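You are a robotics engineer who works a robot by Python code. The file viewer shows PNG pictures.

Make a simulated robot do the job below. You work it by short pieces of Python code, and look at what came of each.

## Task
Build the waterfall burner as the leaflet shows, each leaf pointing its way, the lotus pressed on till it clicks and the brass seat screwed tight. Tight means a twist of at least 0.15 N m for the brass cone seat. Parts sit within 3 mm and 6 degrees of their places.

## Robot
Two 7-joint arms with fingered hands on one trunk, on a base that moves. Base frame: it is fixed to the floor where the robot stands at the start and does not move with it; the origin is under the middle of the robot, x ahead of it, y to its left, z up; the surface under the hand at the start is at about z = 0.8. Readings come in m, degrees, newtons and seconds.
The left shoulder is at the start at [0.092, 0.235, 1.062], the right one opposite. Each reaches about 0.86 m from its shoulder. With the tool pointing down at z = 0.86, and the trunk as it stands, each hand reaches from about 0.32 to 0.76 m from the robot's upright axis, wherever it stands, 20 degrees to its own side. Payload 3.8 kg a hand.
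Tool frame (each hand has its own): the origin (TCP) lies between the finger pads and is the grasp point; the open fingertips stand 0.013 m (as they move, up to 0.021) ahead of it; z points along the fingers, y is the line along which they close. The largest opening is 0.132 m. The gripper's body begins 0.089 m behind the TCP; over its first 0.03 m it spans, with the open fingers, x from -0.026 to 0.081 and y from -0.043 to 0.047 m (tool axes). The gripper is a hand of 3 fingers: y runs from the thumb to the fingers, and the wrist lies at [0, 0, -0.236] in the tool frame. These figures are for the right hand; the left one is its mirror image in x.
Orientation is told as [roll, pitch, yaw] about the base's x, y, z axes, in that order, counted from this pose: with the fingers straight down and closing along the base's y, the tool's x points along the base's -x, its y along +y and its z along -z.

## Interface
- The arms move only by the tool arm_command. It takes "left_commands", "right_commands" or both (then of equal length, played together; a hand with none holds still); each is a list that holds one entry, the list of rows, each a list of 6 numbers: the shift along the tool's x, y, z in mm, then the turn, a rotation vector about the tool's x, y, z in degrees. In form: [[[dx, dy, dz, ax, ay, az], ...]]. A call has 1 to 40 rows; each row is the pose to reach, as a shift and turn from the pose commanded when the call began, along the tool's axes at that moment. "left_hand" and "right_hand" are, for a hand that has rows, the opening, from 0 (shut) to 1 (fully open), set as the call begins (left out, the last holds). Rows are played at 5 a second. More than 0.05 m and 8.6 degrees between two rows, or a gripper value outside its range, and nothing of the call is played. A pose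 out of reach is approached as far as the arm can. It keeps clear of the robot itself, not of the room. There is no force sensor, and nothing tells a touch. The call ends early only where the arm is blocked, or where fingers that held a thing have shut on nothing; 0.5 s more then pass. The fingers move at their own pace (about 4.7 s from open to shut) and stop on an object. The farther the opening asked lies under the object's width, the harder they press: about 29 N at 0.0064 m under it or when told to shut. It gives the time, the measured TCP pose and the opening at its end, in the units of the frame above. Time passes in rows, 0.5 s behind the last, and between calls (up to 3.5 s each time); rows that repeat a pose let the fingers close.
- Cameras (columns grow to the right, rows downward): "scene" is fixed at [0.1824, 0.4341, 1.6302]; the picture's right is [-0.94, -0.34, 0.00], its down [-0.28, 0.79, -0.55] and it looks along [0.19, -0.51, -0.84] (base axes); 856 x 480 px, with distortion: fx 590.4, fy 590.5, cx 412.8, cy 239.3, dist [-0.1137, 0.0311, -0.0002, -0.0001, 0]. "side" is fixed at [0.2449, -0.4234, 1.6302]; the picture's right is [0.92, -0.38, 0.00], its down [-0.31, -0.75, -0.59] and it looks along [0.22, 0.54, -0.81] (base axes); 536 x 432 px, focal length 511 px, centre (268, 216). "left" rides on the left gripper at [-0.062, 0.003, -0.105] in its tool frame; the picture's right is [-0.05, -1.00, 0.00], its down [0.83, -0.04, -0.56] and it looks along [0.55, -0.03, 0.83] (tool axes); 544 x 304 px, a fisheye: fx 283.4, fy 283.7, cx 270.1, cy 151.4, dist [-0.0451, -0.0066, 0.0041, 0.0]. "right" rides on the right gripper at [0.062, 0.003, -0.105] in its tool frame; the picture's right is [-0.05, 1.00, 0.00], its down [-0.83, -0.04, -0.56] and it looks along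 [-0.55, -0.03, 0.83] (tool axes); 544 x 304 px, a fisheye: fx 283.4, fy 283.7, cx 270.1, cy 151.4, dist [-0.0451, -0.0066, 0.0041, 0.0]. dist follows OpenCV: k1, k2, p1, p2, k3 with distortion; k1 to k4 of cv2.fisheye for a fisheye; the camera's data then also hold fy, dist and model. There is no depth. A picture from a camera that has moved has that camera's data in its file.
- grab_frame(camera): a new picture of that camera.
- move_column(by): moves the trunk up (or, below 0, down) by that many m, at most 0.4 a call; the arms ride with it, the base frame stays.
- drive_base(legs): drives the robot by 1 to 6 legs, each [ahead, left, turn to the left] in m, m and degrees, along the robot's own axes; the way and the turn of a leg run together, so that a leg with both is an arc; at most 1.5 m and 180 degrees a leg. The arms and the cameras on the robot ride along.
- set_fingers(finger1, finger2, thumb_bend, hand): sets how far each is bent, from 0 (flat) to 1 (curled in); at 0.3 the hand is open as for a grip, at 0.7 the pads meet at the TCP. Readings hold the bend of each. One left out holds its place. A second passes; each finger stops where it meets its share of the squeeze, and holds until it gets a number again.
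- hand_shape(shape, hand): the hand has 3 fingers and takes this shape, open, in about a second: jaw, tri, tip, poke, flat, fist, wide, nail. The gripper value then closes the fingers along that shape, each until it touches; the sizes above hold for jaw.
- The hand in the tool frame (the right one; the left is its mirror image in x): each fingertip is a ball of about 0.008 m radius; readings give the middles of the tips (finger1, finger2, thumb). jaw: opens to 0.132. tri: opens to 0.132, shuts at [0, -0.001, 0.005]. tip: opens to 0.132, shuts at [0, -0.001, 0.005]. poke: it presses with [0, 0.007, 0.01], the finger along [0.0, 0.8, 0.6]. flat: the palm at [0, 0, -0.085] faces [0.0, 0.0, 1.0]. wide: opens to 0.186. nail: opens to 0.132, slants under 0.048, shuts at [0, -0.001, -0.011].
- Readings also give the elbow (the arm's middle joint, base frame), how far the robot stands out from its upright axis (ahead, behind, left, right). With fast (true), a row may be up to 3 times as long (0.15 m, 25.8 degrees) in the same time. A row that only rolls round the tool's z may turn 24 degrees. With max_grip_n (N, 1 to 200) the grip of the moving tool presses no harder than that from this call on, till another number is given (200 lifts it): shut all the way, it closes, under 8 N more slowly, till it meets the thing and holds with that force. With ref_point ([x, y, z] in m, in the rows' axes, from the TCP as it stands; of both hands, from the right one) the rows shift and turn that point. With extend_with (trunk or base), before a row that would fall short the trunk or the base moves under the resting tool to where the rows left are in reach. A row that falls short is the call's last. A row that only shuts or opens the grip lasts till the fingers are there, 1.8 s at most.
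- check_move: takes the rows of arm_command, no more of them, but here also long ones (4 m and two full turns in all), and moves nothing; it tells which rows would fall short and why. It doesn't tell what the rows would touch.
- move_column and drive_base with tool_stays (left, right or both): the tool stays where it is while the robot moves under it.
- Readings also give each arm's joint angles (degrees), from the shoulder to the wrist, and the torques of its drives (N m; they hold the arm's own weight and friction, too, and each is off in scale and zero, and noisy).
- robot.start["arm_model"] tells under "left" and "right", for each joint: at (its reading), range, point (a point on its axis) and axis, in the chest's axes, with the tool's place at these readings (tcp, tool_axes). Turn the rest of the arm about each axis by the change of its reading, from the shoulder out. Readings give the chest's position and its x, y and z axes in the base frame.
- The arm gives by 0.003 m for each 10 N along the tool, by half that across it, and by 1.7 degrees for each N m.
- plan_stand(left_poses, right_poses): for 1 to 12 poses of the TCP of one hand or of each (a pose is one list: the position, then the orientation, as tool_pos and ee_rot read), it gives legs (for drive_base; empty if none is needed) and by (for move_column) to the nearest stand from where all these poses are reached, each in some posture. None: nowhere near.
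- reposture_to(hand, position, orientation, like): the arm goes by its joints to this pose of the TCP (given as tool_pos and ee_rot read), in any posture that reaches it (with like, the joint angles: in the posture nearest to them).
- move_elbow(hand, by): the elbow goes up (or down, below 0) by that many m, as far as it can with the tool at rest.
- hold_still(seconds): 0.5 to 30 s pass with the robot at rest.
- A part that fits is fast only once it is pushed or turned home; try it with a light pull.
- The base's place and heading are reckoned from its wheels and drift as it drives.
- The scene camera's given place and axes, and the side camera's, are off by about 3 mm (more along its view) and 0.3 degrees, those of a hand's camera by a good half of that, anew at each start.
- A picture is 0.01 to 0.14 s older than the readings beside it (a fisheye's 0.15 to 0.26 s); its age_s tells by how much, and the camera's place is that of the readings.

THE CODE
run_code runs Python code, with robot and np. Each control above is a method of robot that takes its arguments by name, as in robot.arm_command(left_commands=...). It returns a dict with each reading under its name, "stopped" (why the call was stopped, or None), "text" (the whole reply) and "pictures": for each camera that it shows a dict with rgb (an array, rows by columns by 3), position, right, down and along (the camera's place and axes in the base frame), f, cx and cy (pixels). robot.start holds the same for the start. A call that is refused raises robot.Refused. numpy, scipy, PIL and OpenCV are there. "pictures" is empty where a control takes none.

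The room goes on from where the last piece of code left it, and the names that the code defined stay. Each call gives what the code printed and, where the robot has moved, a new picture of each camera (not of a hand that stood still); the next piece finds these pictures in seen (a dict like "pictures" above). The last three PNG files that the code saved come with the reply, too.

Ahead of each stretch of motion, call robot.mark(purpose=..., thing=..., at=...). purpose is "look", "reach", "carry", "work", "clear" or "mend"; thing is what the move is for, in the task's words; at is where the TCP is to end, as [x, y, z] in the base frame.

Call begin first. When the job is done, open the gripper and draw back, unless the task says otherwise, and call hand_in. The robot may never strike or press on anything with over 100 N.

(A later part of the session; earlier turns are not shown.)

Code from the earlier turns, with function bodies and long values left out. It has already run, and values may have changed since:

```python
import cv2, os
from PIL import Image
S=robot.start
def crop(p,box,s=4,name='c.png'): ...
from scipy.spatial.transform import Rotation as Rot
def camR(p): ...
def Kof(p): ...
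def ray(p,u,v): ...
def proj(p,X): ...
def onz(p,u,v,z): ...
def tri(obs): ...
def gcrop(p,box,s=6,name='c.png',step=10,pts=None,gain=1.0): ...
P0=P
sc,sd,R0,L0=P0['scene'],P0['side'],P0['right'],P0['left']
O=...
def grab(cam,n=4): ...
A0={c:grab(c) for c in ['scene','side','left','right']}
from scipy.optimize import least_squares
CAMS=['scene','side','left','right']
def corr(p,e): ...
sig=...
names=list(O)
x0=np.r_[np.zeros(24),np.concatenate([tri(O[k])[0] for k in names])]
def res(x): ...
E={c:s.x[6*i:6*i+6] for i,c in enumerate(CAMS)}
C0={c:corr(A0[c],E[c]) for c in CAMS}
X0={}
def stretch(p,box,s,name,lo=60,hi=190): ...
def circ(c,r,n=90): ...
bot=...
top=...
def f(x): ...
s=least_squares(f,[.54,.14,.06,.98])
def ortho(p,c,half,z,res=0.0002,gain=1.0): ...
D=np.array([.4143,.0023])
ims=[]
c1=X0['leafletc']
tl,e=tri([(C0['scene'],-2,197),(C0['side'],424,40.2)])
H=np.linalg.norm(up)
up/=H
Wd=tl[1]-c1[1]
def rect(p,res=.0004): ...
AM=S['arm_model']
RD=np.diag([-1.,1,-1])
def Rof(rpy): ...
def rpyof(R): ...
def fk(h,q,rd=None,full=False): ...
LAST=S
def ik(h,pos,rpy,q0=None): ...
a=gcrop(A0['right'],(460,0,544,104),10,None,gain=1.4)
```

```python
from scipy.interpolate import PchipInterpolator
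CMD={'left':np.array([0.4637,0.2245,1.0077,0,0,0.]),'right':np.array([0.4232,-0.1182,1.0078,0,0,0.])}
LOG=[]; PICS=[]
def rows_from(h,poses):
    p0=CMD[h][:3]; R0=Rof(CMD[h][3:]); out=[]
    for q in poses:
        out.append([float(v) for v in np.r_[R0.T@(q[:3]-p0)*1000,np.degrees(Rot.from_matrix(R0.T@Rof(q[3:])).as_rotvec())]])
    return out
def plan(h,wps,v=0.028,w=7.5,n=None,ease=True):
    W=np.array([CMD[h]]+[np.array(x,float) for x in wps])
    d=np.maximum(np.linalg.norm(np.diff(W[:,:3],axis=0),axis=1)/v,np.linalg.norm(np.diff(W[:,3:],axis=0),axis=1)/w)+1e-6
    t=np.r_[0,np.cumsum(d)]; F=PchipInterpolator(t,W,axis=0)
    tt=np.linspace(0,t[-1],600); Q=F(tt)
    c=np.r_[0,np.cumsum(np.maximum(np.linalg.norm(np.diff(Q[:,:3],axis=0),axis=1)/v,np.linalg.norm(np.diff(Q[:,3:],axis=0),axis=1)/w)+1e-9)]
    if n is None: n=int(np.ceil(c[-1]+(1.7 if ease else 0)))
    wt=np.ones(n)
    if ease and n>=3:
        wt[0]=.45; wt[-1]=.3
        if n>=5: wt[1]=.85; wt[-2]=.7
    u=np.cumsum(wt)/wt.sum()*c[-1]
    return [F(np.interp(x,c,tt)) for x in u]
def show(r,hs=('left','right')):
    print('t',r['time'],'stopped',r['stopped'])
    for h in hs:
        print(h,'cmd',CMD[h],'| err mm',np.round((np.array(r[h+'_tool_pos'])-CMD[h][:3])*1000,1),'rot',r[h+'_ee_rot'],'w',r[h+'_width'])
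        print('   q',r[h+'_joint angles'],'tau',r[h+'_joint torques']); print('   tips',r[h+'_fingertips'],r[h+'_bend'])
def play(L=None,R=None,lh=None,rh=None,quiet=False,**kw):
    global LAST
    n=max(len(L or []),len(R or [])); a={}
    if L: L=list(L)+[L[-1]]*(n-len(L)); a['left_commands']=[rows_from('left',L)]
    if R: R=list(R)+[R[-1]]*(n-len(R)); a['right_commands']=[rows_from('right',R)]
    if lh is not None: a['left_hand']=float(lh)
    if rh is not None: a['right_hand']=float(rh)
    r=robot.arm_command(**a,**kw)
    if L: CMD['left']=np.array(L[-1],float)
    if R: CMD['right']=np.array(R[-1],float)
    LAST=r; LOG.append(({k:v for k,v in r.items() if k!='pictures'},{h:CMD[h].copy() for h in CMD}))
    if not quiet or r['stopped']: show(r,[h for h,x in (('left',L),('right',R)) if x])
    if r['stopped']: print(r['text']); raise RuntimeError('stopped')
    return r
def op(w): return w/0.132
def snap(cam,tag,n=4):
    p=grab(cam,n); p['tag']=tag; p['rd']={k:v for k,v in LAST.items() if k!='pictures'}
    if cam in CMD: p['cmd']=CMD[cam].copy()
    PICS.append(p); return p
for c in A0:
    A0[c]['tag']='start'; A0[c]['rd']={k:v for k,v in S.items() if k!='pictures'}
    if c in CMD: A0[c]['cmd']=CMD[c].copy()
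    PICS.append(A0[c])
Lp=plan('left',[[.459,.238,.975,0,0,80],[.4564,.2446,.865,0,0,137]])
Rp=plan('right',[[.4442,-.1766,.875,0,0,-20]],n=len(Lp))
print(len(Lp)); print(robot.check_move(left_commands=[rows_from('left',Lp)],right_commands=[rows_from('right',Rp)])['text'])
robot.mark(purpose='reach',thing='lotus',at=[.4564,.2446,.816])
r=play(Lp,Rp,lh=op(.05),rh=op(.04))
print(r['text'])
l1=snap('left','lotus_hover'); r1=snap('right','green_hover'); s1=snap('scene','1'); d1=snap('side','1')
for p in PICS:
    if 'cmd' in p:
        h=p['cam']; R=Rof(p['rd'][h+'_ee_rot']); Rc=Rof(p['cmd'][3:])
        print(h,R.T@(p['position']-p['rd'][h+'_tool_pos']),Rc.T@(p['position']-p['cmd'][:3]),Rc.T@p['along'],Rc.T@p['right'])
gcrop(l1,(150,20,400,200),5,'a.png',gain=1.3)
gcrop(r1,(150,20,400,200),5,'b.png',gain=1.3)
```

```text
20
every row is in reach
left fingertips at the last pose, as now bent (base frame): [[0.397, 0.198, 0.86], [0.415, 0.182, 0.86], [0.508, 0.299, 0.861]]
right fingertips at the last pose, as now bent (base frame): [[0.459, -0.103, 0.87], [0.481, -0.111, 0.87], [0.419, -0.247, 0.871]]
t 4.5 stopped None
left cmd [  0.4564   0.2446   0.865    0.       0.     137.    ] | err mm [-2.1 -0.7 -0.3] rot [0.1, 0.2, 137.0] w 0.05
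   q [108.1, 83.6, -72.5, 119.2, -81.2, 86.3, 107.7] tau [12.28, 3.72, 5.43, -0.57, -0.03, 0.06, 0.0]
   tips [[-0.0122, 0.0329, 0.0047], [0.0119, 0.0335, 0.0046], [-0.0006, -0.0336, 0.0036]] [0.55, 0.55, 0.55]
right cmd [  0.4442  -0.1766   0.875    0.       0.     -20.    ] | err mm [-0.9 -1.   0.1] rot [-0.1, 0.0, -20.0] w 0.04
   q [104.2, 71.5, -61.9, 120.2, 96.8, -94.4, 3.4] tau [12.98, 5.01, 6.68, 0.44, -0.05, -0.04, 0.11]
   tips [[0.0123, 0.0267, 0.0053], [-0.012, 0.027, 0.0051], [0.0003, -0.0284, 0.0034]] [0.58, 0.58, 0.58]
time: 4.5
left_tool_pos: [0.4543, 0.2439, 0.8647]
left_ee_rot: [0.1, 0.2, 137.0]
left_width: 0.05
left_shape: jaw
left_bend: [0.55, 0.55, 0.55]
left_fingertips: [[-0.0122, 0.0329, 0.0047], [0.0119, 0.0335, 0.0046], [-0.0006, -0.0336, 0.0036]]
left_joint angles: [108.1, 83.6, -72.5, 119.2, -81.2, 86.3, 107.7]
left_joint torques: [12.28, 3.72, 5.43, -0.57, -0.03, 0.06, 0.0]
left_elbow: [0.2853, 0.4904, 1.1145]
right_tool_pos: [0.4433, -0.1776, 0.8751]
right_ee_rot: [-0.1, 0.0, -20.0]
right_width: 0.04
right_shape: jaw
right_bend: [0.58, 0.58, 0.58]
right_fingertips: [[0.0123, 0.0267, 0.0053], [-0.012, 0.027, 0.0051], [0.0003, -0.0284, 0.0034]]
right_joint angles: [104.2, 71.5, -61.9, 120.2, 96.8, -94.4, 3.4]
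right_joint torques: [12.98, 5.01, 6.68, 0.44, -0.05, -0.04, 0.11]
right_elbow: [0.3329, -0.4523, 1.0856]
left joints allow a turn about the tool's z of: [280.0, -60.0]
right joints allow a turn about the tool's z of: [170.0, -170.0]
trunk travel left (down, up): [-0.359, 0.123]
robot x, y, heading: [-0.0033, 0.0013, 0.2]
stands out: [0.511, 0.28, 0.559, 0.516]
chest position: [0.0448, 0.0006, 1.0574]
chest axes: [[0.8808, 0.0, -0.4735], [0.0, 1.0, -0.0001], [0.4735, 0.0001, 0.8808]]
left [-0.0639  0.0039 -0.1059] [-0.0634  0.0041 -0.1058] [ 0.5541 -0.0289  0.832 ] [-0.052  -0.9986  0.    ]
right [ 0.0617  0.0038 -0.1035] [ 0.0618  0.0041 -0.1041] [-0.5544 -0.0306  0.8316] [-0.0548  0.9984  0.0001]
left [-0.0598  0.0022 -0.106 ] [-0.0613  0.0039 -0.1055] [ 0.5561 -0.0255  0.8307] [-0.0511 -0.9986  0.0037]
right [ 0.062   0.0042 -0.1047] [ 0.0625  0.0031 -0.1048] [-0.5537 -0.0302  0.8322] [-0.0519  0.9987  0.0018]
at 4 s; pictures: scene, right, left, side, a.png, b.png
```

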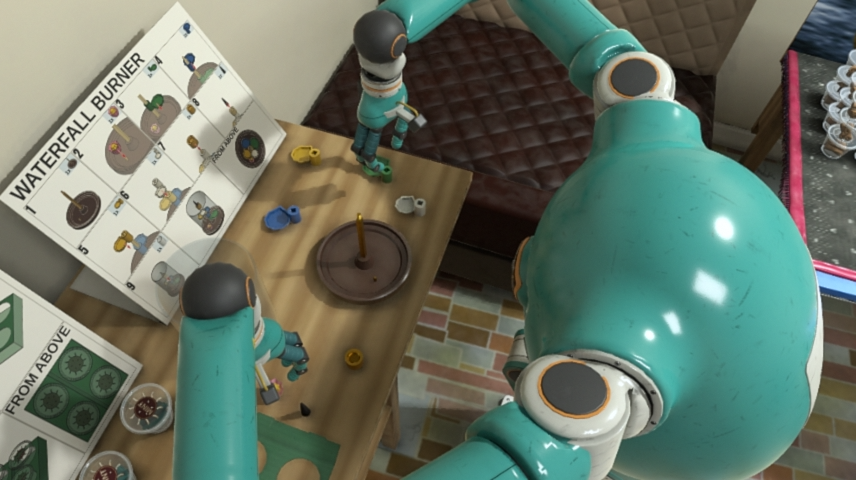

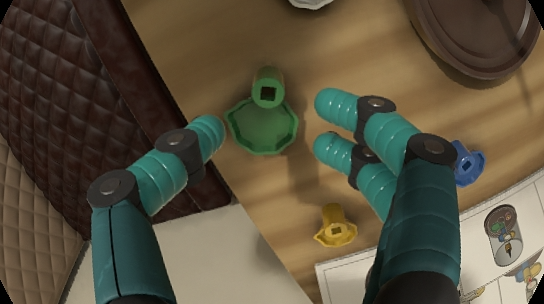

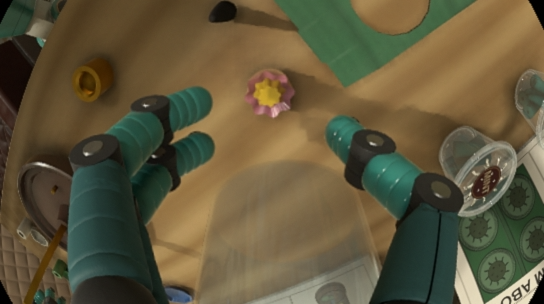

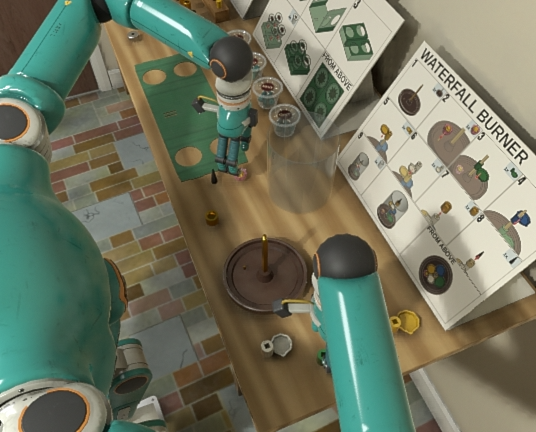

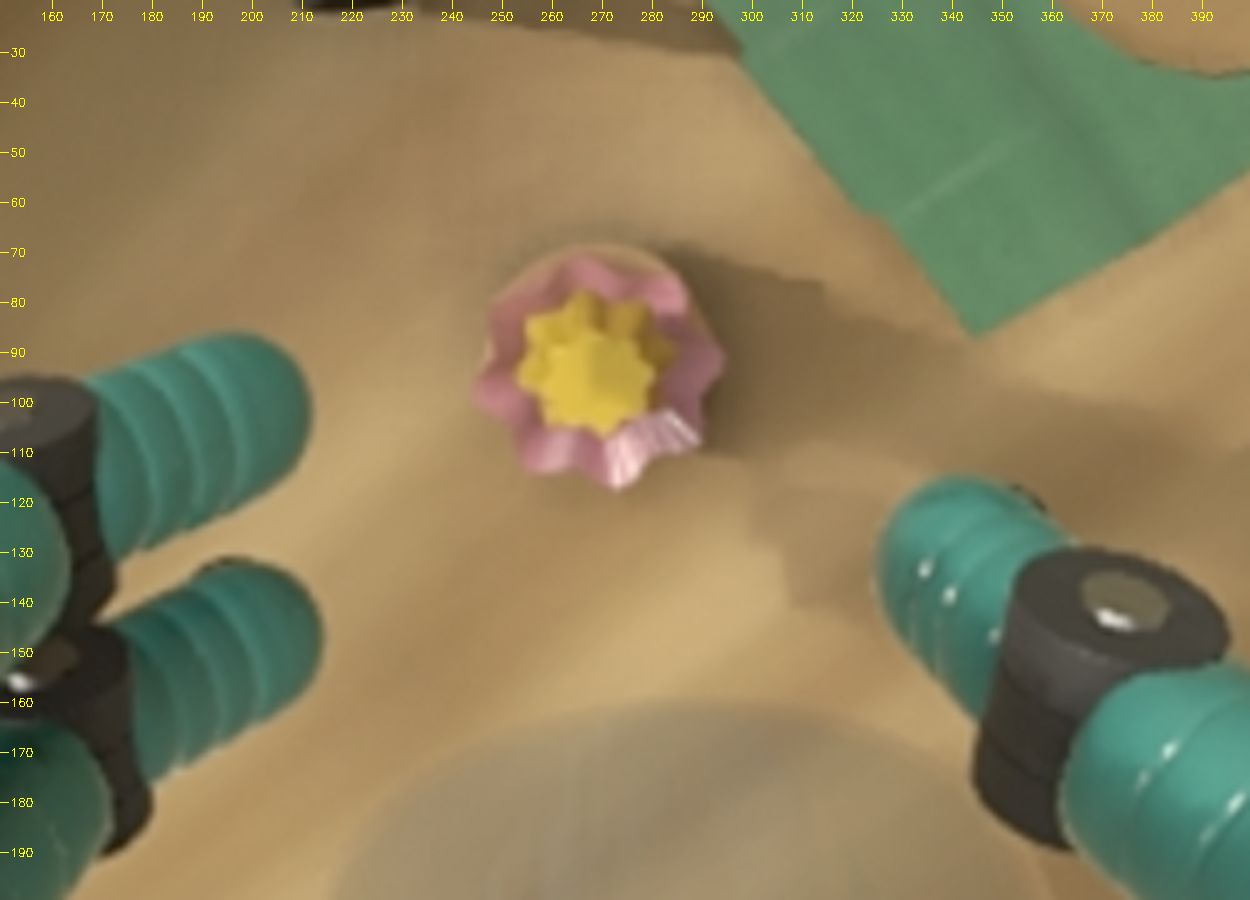

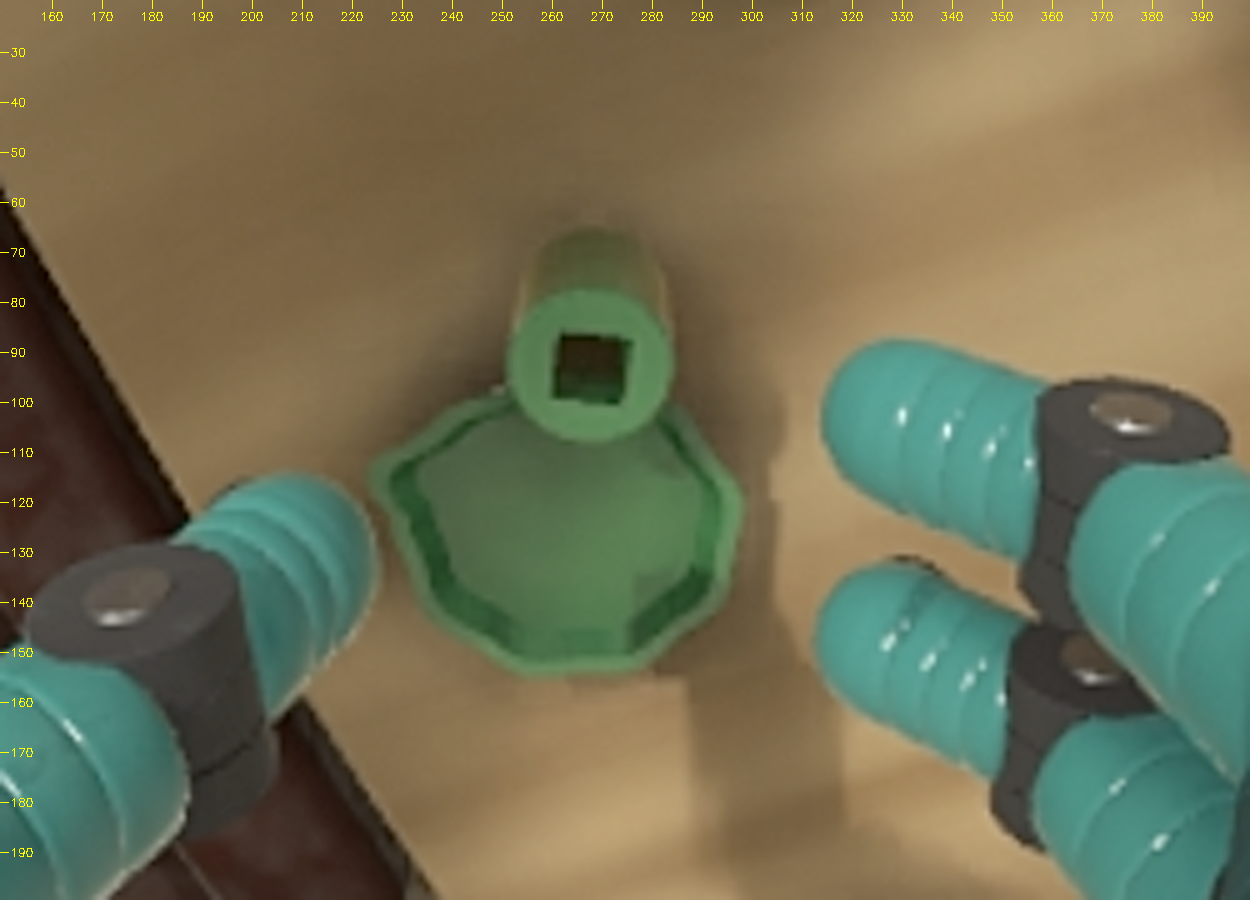

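```python
from scipy.ndimage import map_coordinates, gaussian_filter1d
def mount(h):
    s=1 if h=='right' else -1; a=np.radians(3); t=np.radians(33.7)
    al=np.array([-s*np.sin(t)*np.cos(a),-np.sin(t)*np.sin(a),np.cos(t)]); ri=np.array([-np.sin(a),s*np.cos(a),0])
    return dict(position=np.array([s*.0619,.0032,-.105]),along=al,right=ri,down=np.cross(al,ri))
EM={'left':np.zeros(6),'right':np.zeros(6)}
def toolcam(p,e=None):
    q=dict(p); q.update(mount(p['cam'])); return corr(q,EM[p['cam']] if e is None else e)
def worldcam(p,e=None,d=None):
    if p['cam'] not in CMD: return corr(p,E[p['cam']] if e is None else e)
    d=p.get('d',np.zeros(6)) if d is None else d
    q=toolcam(p,e); R=Rot.from_rotvec(d[3:]).as_matrix()@Rof(p['cmd'][3:])
    q['position']=p['cmd'][:3]+d[:3]+R@q['position']
    for k in ('right','down','along'): q[k]=R@q[k]
    return q
def rays(p,uv):
    uv=np.asarray(uv,float).reshape(-1,1,2); K=Kof(p); m=p.get('model')
    if m=='fisheye': n=cv2.fisheye.undistortPoints(uv,K,np.array(p['dist'],float))[:,0]
    elif m=='radial': n=cv2.undistortPointsIter(uv,K,np.array(p['dist'],float),None,None,(3,50,1e-9))[:,0]
    else: n=(uv[:,0]-[p['cx'],p['cy']])/p['f']
    d=np.c_[n,np.ones(len(n))]@camR(p).T; return d/np.linalg.norm(d,axis=1)[:,None]
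def edges(p,uv,nr,rng=3,wts=None,minc=4):
    t=np.arange(-rng-1,rng+1.01,.125); Q=uv[:,None,:]+nr[:,None,:]*t[None,:,None]
    V=np.stack([map_coordinates(p['rgbf'][...,c],[Q[...,1],Q[...,0]],order=1,mode='nearest') for c in range(3)],-1)
    Gd=gaussian_filter1d(V,5,axis=1,order=1)*8
    g=np.linalg.norm(Gd,axis=2) if wts is None else Gd@np.array(wts,float)
    g[:,:8]=-1e9; g[:,-8:]=-1e9
    i=g.argmax(1); st=g[np.arange(len(i)),i]; ok=(i>8)&(i<len(t)-9)&(st>minc)
    return uv+nr*t[i][:,None],ok
def normals(uv):
    d=np.gradient(uv,axis=0); n=np.c_[d[:,1],-d[:,0]]; return n/np.linalg.norm(n,axis=1)[:,None]
def sph_sil(c,X,r,n=60):
    a=X-c['position']; L=np.linalg.norm(a); a/=L; u=c['right']-a*(a@c['right']); u/=np.linalg.norm(u); v=np.cross(a,u); t=np.linspace(0,2*np.pi,n,endpoint=False)
    return proj(c,c['position']+a*np.sqrt(L*L-r*r)+r*(np.cos(t)[:,None]*u+np.sin(t)[:,None]*v))
def tip_obs(p,rng=4):
    c=toolcam(p); out=[]
    for i,X in enumerate(np.array(p['rd'][p['cam']+'_fingertips'])):
        uv=sph_sil(c,X,.008); cen=proj(c,X); dr=proj(c,X+np.array([0,-np.sign(X[1])*.001*(1 if abs(X[1])<.05 else .3),.001]))-cen; dr/=np.linalg.norm(dr)
        n=uv-cen; n/=np.linalg.norm(n,axis=1)[:,None]; k=n@dr>0.25
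        e,ok=edges(p,uv[k],n[k],rng,[1,-.3,-.7]); out.append((X,e[ok]))
    return out
for h in ('left','right'):
  for it in range(2):
    obs=[(p,X,e) for p in PICS if p['cam']==h for X,e in tip_obs(p,6 if it==0 else 2.5)]
    def f(x):
        r=[x[:6]/sig[h],[(x[6]-.008)/.0003]]
        for j,(p,X,e) in enumerate(obs):
            c=toolcam(p,x[:6]); dX=x[7+3*j:10+3*j]; r.append(dX/.0003)
            r.append((np.linalg.norm(np.cross(rays(c,e),X+dX-c['position']),axis=1)-x[6])/.0002)
        return np.concatenate(r)
    s=least_squares(f,np.r_[EM[h],.008,np.zeros(3*len(obs))],x_scale=.001,loss='soft_l1'); EM[h]=s.x[:6]
    print(h,s.x[:3]*1000,np.degrees(s.x[3:6]),s.x[6],np.std(s.fun),np.sqrt(np.diag(np.linalg.inv(s.jac.T@s.jac)))[:7]*1000)
for p,nm in ((l1,'a.png'),(r1,'b.png')):
    c=worldcam(p); pts=[e for X,e in tip_obs(p,2.5)]+[proj(c,np.array(list(X0.values())))]
    gcrop(p,(50,0,500,260),3,nm,pts=np.vstack(pts),gain=1.3)
print(onz(worldcam(l1),268.5,96.5,.8169),onz(worldcam(l1),344.6,87,.8008),onz(worldcam(r1),267.7,92.8,.8254))
```

```text
left [1.2486 0.0433 0.3906] [-0.0435 -0.1059  0.2899] 0.008130133076993293 1.115441681047487 [0.5657 0.4728 0.4994 3.479  3.7317 2.7109 0.0948]
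left [ 1.1749  0.1759 -0.0226] [-0.0436 -0.0898  0.3346] 0.007964244184194676 1.0969796864156671 [0.5502 0.4737 0.4619 3.4801 3.5781 2.6783 0.0824]
right [-3.526   0.9634 -2.7853] [-0.0515  1.186  -0.3041] 0.007967991227402658 1.3014057361509495 [ 1.5984  0.5033  0.4805  3.554  10.3362  3.7891  0.0766]
right [-1.7657  0.959  -2.8528] [-0.0654  0.5668 -0.3818] 0.007881697618465588 0.9308591354193492 [1.5381 0.5132 0.4677 3.6515 9.6942 4.1953 0.0804]
[0.4581 0.2435 0.8169] [0.4893 0.2818 0.8008] [ 0.444  -0.1785  0.8254]
at 4 s; pictures: a.png, b.png
```

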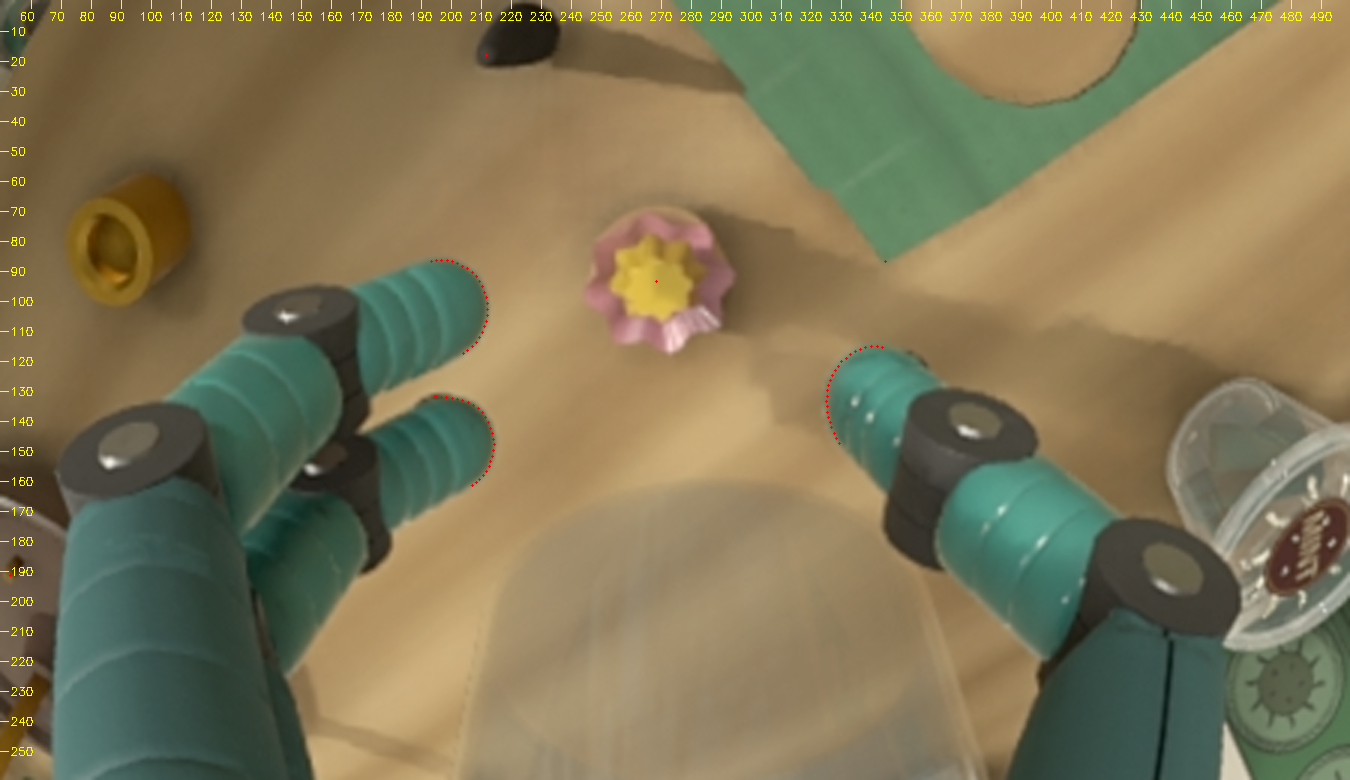

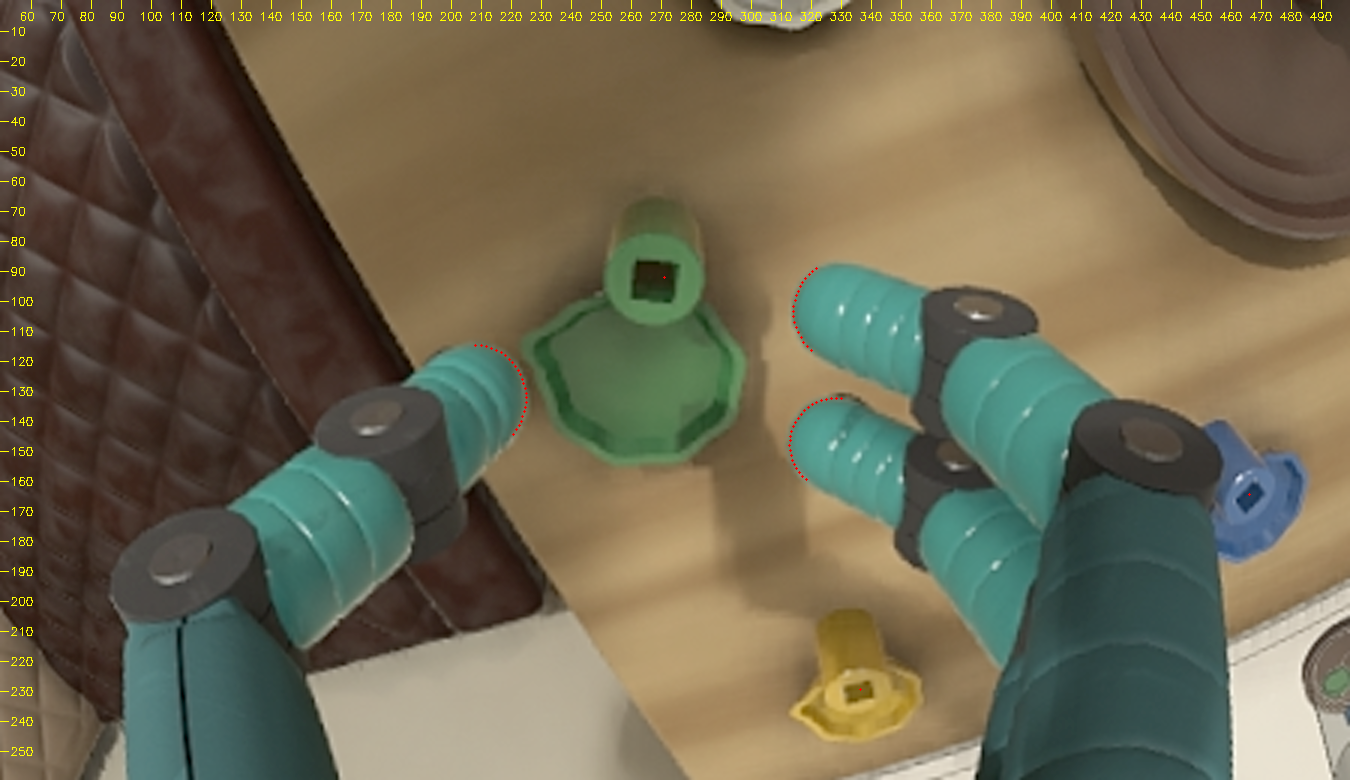

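```python
from scipy.sparse import lil_matrix
OBS={k:[(A0[p['cam']],u,v) for p,u,v in o] for k,o in O.items()}
def add(k,p,u,v): OBS.setdefault(k,[]).append((p,u,v))
add('card1',l1,344.6,87); add('seat',l1,86.3,82.8); add('cone',l1,211.5,17.8)
add('green',r1,267.7,92.8); add('yellow',r1,335.7,230); add('blue',r1,466,164.6)
for p in PICS:
    if p['cam'] in CMD: p['tips']=tip_obs(p,2.5)
def tipcentres(p):
    # direction (pixel) of each ball's centre from its outline
    c=toolcam(p); out=[]
    for X,e in p['tips']:
        if len(e)<12: continue
        d=rays(c,e); s=least_squares(lambda Y:np.r_[(np.linalg.norm(np.cross(d,Y-c['position']),axis=1)-.00793)/.0001,(Y-X)/.0007],X,x_scale=.001,loss='soft_l1')
        out.append((X,proj(c,s.x)))
    return out
for p in PICS:
    if 'tips' in p: p['tc']=tipcentres(p)
OFF={'left':np.zeros(6),'right':np.zeros(6)}
def bundle(verbose=True):
    names=[k for k in OBS if len(OBS[k])>1]
    HP=[p for p in PICS if p['cam'] in CMD and any(q is p for k in names for q,_,_ in OBS[k])]
    by={}
    for j,k in enumerate(names):
        for p,u,v in OBS[k]: by.setdefault(id(p),[p,[],[]]); by[id(p)][1].append(j); by[id(p)][2].append((u,v))
    n0=36; n1=n0+6*len(HP); hi={id(p):i for i,p in enumerate(HP)}
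    x0=np.r_[E['scene'],E['side'],EM['left'],EM['right'],OFF['left'],OFF['right'],np.concatenate([p.get('d',np.zeros(6)) for p in HP]),np.concatenate([X0[k] if k in X0 else tri([(worldcam(p),u,v) for p,u,v in OBS[k]])[0] for k in names])]
    def f(x):
        e={c:x[6*i:6*i+6] for i,c in enumerate(CAMS)}; off={'left':x[24:30],'right':x[30:36]}; XX=x[n1:].reshape(-1,3)
        r=[e[c]/sig[c] for c in CAMS]+[off[h]/np.r_[[.001]*3,[.001]*3] for h in off]
        for i,p in enumerate(HP):
            h=p['cam']; d=x[n0+6*i:n0+6*i+6]
            r.append((d-off[h])/np.r_[[.0004]*3,[.002]*3]*(0.1 if p.get('loaded') else 1))
            r.append((p['cmd'][:3]+d[:3]-p['rd'][h+'_tool_pos'])/.0008)
            R=Rot.from_rotvec(d[3:]).as_matrix()@Rof(p['cmd'][3:])
            r.append((p['cmd'][:3]+d[:3]+R@mount(h)['position']-p['position'])/.0008)
            r.append(Rot.from_matrix(R@Rof(p['rd'][h+'_ee_rot']).T).as_rotvec()/.002)
        for p in PICS:
            if p.get('tc'): r.append((proj(toolcam(p,e[p['cam']]),np.array([a for a,b in p['tc']]))-np.array([b for a,b in p['tc']])).ravel()/0.8)
        for p,js,uv in by.values():
            d=x[n0+6*hi[id(p)]:n0+6*hi[id(p)]+6] if id(p) in hi else None
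            r.append((proj(worldcam(p,e[p['cam']],d),XX[js])-np.array(uv)).ravel()/0.35)
        for grp in (['card1','card2','card3','h1','h2','h3','h4'],['yellow','blue','green','white']):
            zs=np.array([XX[names.index(k),2] for k in grp]); r.append((zs-zs.mean())/0.0003)
        return np.concatenate(r)
    s=least_squares(f,x0,x_scale=.001,loss='soft_l1',max_nfev=12); x=s.x
    E['scene'],E['side'],EM['left'],EM['right'],OFF['left'],OFF['right']=x[:36].reshape(6,6)
    for i,p in enumerate(HP): p['d']=x[n0+6*i:n0+6*i+6]
    for j,k in enumerate(names): X0[k]=x[n1+3*j:n1+3*j+3]
    if verbose:
        for nm,v in zip(CAMS+['offL','offR'],x[:36].reshape(6,6)): print(nm,np.round(v[:3]*1000,2),np.round(np.degrees(v[3:]),2))
        for p in HP: print(p['cam'],p['tag'],np.round(p['d'][:3]*1000,2),np.round(np.degrees(p['d'][3:]),2))
        for k in names: print(k,X0[k],np.round([np.linalg.norm(proj(worldcam(p),X0[k])-[u,v]) for p,u,v in OBS[k]],1))
bundle()
c=X0['lotus']; ims=[]
for p,hw in ((A0['right'],20),(A0['left'],25),(l1,40),(A0['side'],16),(d1,16),(A0['scene'],20)):
    w=worldcam(p); m=proj(w,[c[0],c[1],.81]).astype(int)
    pts=np.vstack([proj(w,circ([c[0],c[1],z],r_,24)) for z,r_ in ((.8,.009),(.816,.0145))])
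    ims.append(gcrop(p,(m[0]-hw,m[1]-hw,m[0]+hw,m[1]+hw),200/hw,None,pts=pts,gain=1.3))
Image.fromarray(np.vstack([np.hstack(ims[:3]),np.hstack(ims[3:])])).save('a.png')
```

```text
scene [-0.01  4.03 -0.94] [-0.18  0.49  0.06]
side [ 1.03  2.45 -0.44] [-0.17  0.02 -0.01]
left [ 0.07  0.21 -0.13] [0.01 0.16 0.21]
right [-0.49  0.05 -2.54] [-0.43  0.17 -0.19]
offL [-0.3  -0.27  0.24] [-0.03 -0.    0.  ]
offR [-0.28  0.09 -0.06] [-0.02  0.   -0.01]
left start [-0.11  0.04  0.36] [-0.06  0.    0.  ]
right start [-0.11  0.1   0.02] [-0.05 -0.   -0.09]
left lotus_hover [-0.57 -0.66  0.15] [-0.12 -0.01 -0.  ]
right green_hover [-0.52  0.1  -0.15] [-0.05  0.04  0.02]
yellow [ 0.5805 -0.1722  0.8262] [0.1 0.1 0.1 0.2]
blue [ 0.5598 -0.0433  0.8262] [0.3 0.1 0.5 0.2]
green [ 0.4436 -0.1782  0.8261] [0.3 0.2 0.2 0.2 0.1]
white [ 0.3647 -0.13    0.8261] [0.2 0.1 0.3]
post [0.4135 0.001  0.9419] [0.3 0.1 0.3]
pin [0.3846 0.0277 0.8193] [0.1 0.3 0.1]
seat [0.3659 0.1612 0.8186] [0.5 0.3 0.1 0.1 0. ]
lotus [0.4555 0.2434 0.8168] [0.2 0.2 0.1 0.2]
cone [0.4021 0.255  0.8402] [0.1 0.5 0.1 0.1 0. ]
card1 [0.4883 0.2809 0.8005] [0.2 0.4 0.5 0.2 0.1]
card2 [0.3381 0.281  0.8006] [0.2 0.3 0.3 0.1]
card3 [0.3384 0.6969 0.8006] [0.1 0.2]
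h1 [0.453  0.3437 0.8006] [0.1 0.1]
h2 [0.373  0.344  0.8007] [0.3 0.1]
h3 [0.4538 0.6331 0.8006] [0.1 0.1]
h4 [0.3736 0.6332 0.8006] [0.2 0.1]
leafletc [ 0.6622 -0.2136  0.8029] [0.1 0.5 0.6]
fa [ 0.6846 -0.1288  0.8442] [0.2 0.2 0.3]
at 4 s; pictures: a.png
```

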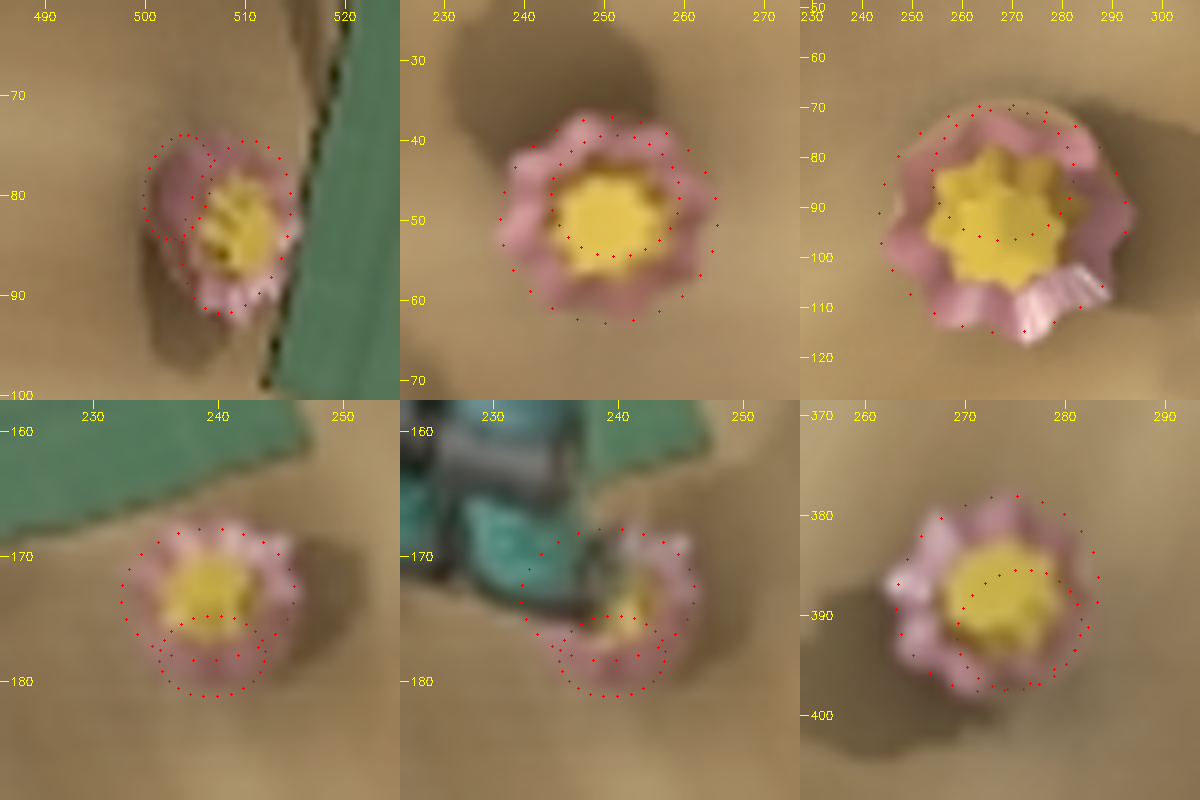

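```python
def tcp_for(h,obj,yaw,inhand,z):
    R=Rof([0,0,yaw]); p=np.array([obj[0],obj[1],0.])-R@np.array([inhand[0],inhand[1],0])-OFF[h][:3]
    return np.array([p[0],p[1],z,0,0,yaw])
g=tcp_for('left',[.4557,.2434],137,[0,.0014],.816); print(g)
play(plan('left',[g],v=.016),lh=op(.042),quiet=True)
play([g]*2,lh=0,max_grip_n=20)
l2=snap('left','lotus_grip')
gcrop(l2,(190,60,350,200),7,'a.png',gain=1.3)
```

```text
[  0.457    0.2447   0.816    0.       0.     137.    ]
t 7.5 stopped None
left cmd [  0.457    0.2447   0.816    0.       0.     137.    ] | err mm [-1.7 -1.2  1.6] rot [0.1, 0.2, 136.9] w 0.0192
   q [102.7, 81.9, -74.5, 119.3, -87.0, 81.4, 108.3] tau [11.95, 4.54, 5.02, 0.16, 0.04, 0.08, -0.01]
   tips [[-0.0126, 0.0165, 0.0053], [0.0117, 0.0163, 0.005], [0.0002, -0.0168, 0.0044]] [0.65, 0.64, 0.64]
at 8 s; pictures: scene, left, side, a.png
```

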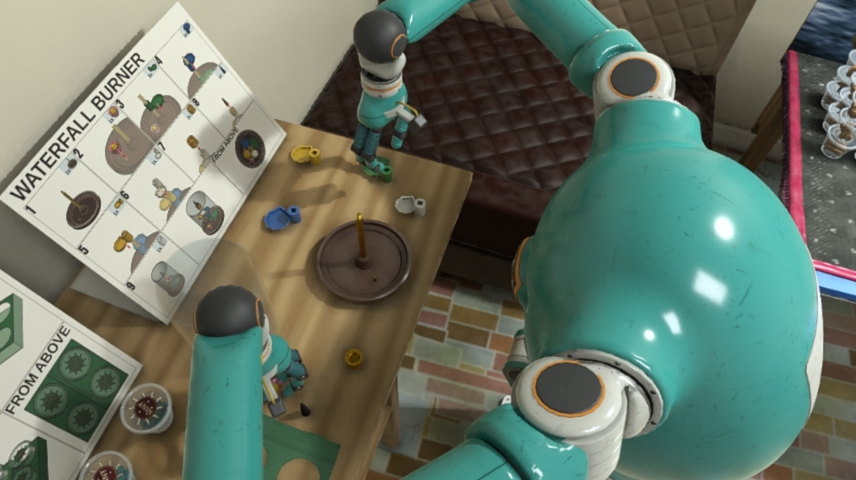

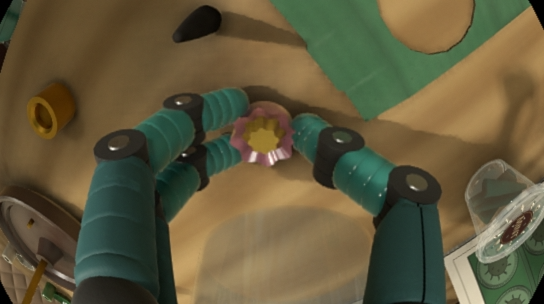

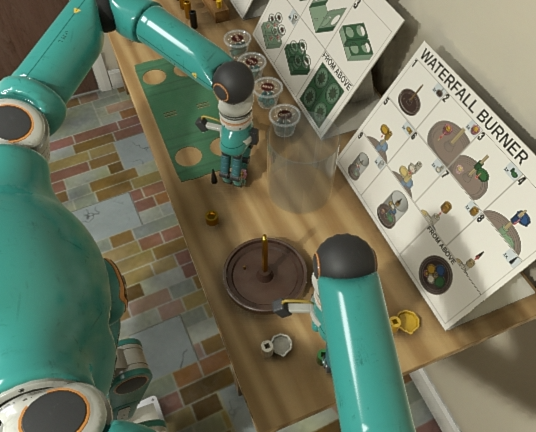

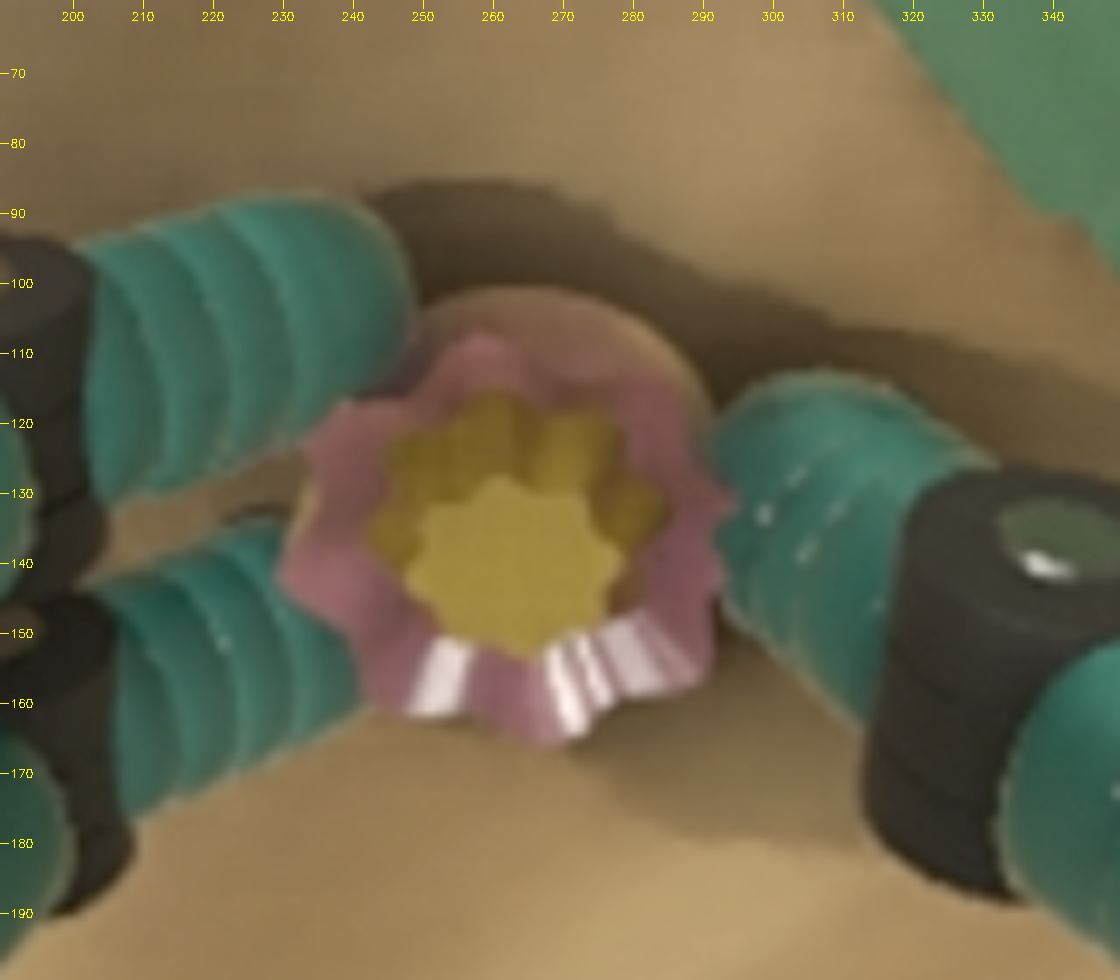

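```python
h=tcp_for('left',X0['pin'],137,[-.0002,.002],.878)
robot.mark(purpose='carry',thing='lotus',at=[float(h[0]),float(h[1]),.828])
g=CMD['left'].copy()
play(plan('left',[g+[-.002,-.006,.035,0,0,0],[.43,.16,.885,0,0,137],h]))
l3=snap('left','pin_hover'); d3=snap('side','3'); s3=snap('scene','3')
gcrop(l3,(130,0,410,304),4,'a.png',gain=1.5,pts=proj(worldcam(l3),np.array(list(X0.values()))))
gcrop(l2,(0,0,400,304),3.5,'b.png',gain=1.3,pts=proj(worldcam(l2),np.array(list(X0.values()))))
```

```text
t 10.4 stopped None
left cmd [  0.3864   0.0293   0.878    0.       0.     137.    ] | err mm [-0.9  0.2  0.4] rot [0.1, 0.2, 136.9] w 0.0192
   q [119.2, 48.8, -72.5, 120.1, -81.2, 89.9, 144.9] tau [15.31, 3.07, 5.48, -0.62, 0.09, -0.05, 0.06]
   tips [[-0.0126, 0.0165, 0.0053], [0.0117, 0.0163, 0.005], [0.0002, -0.0168, 0.0044]] [0.65, 0.64, 0.64]
at 10 s; pictures: scene, left, side, a.png, b.png
```

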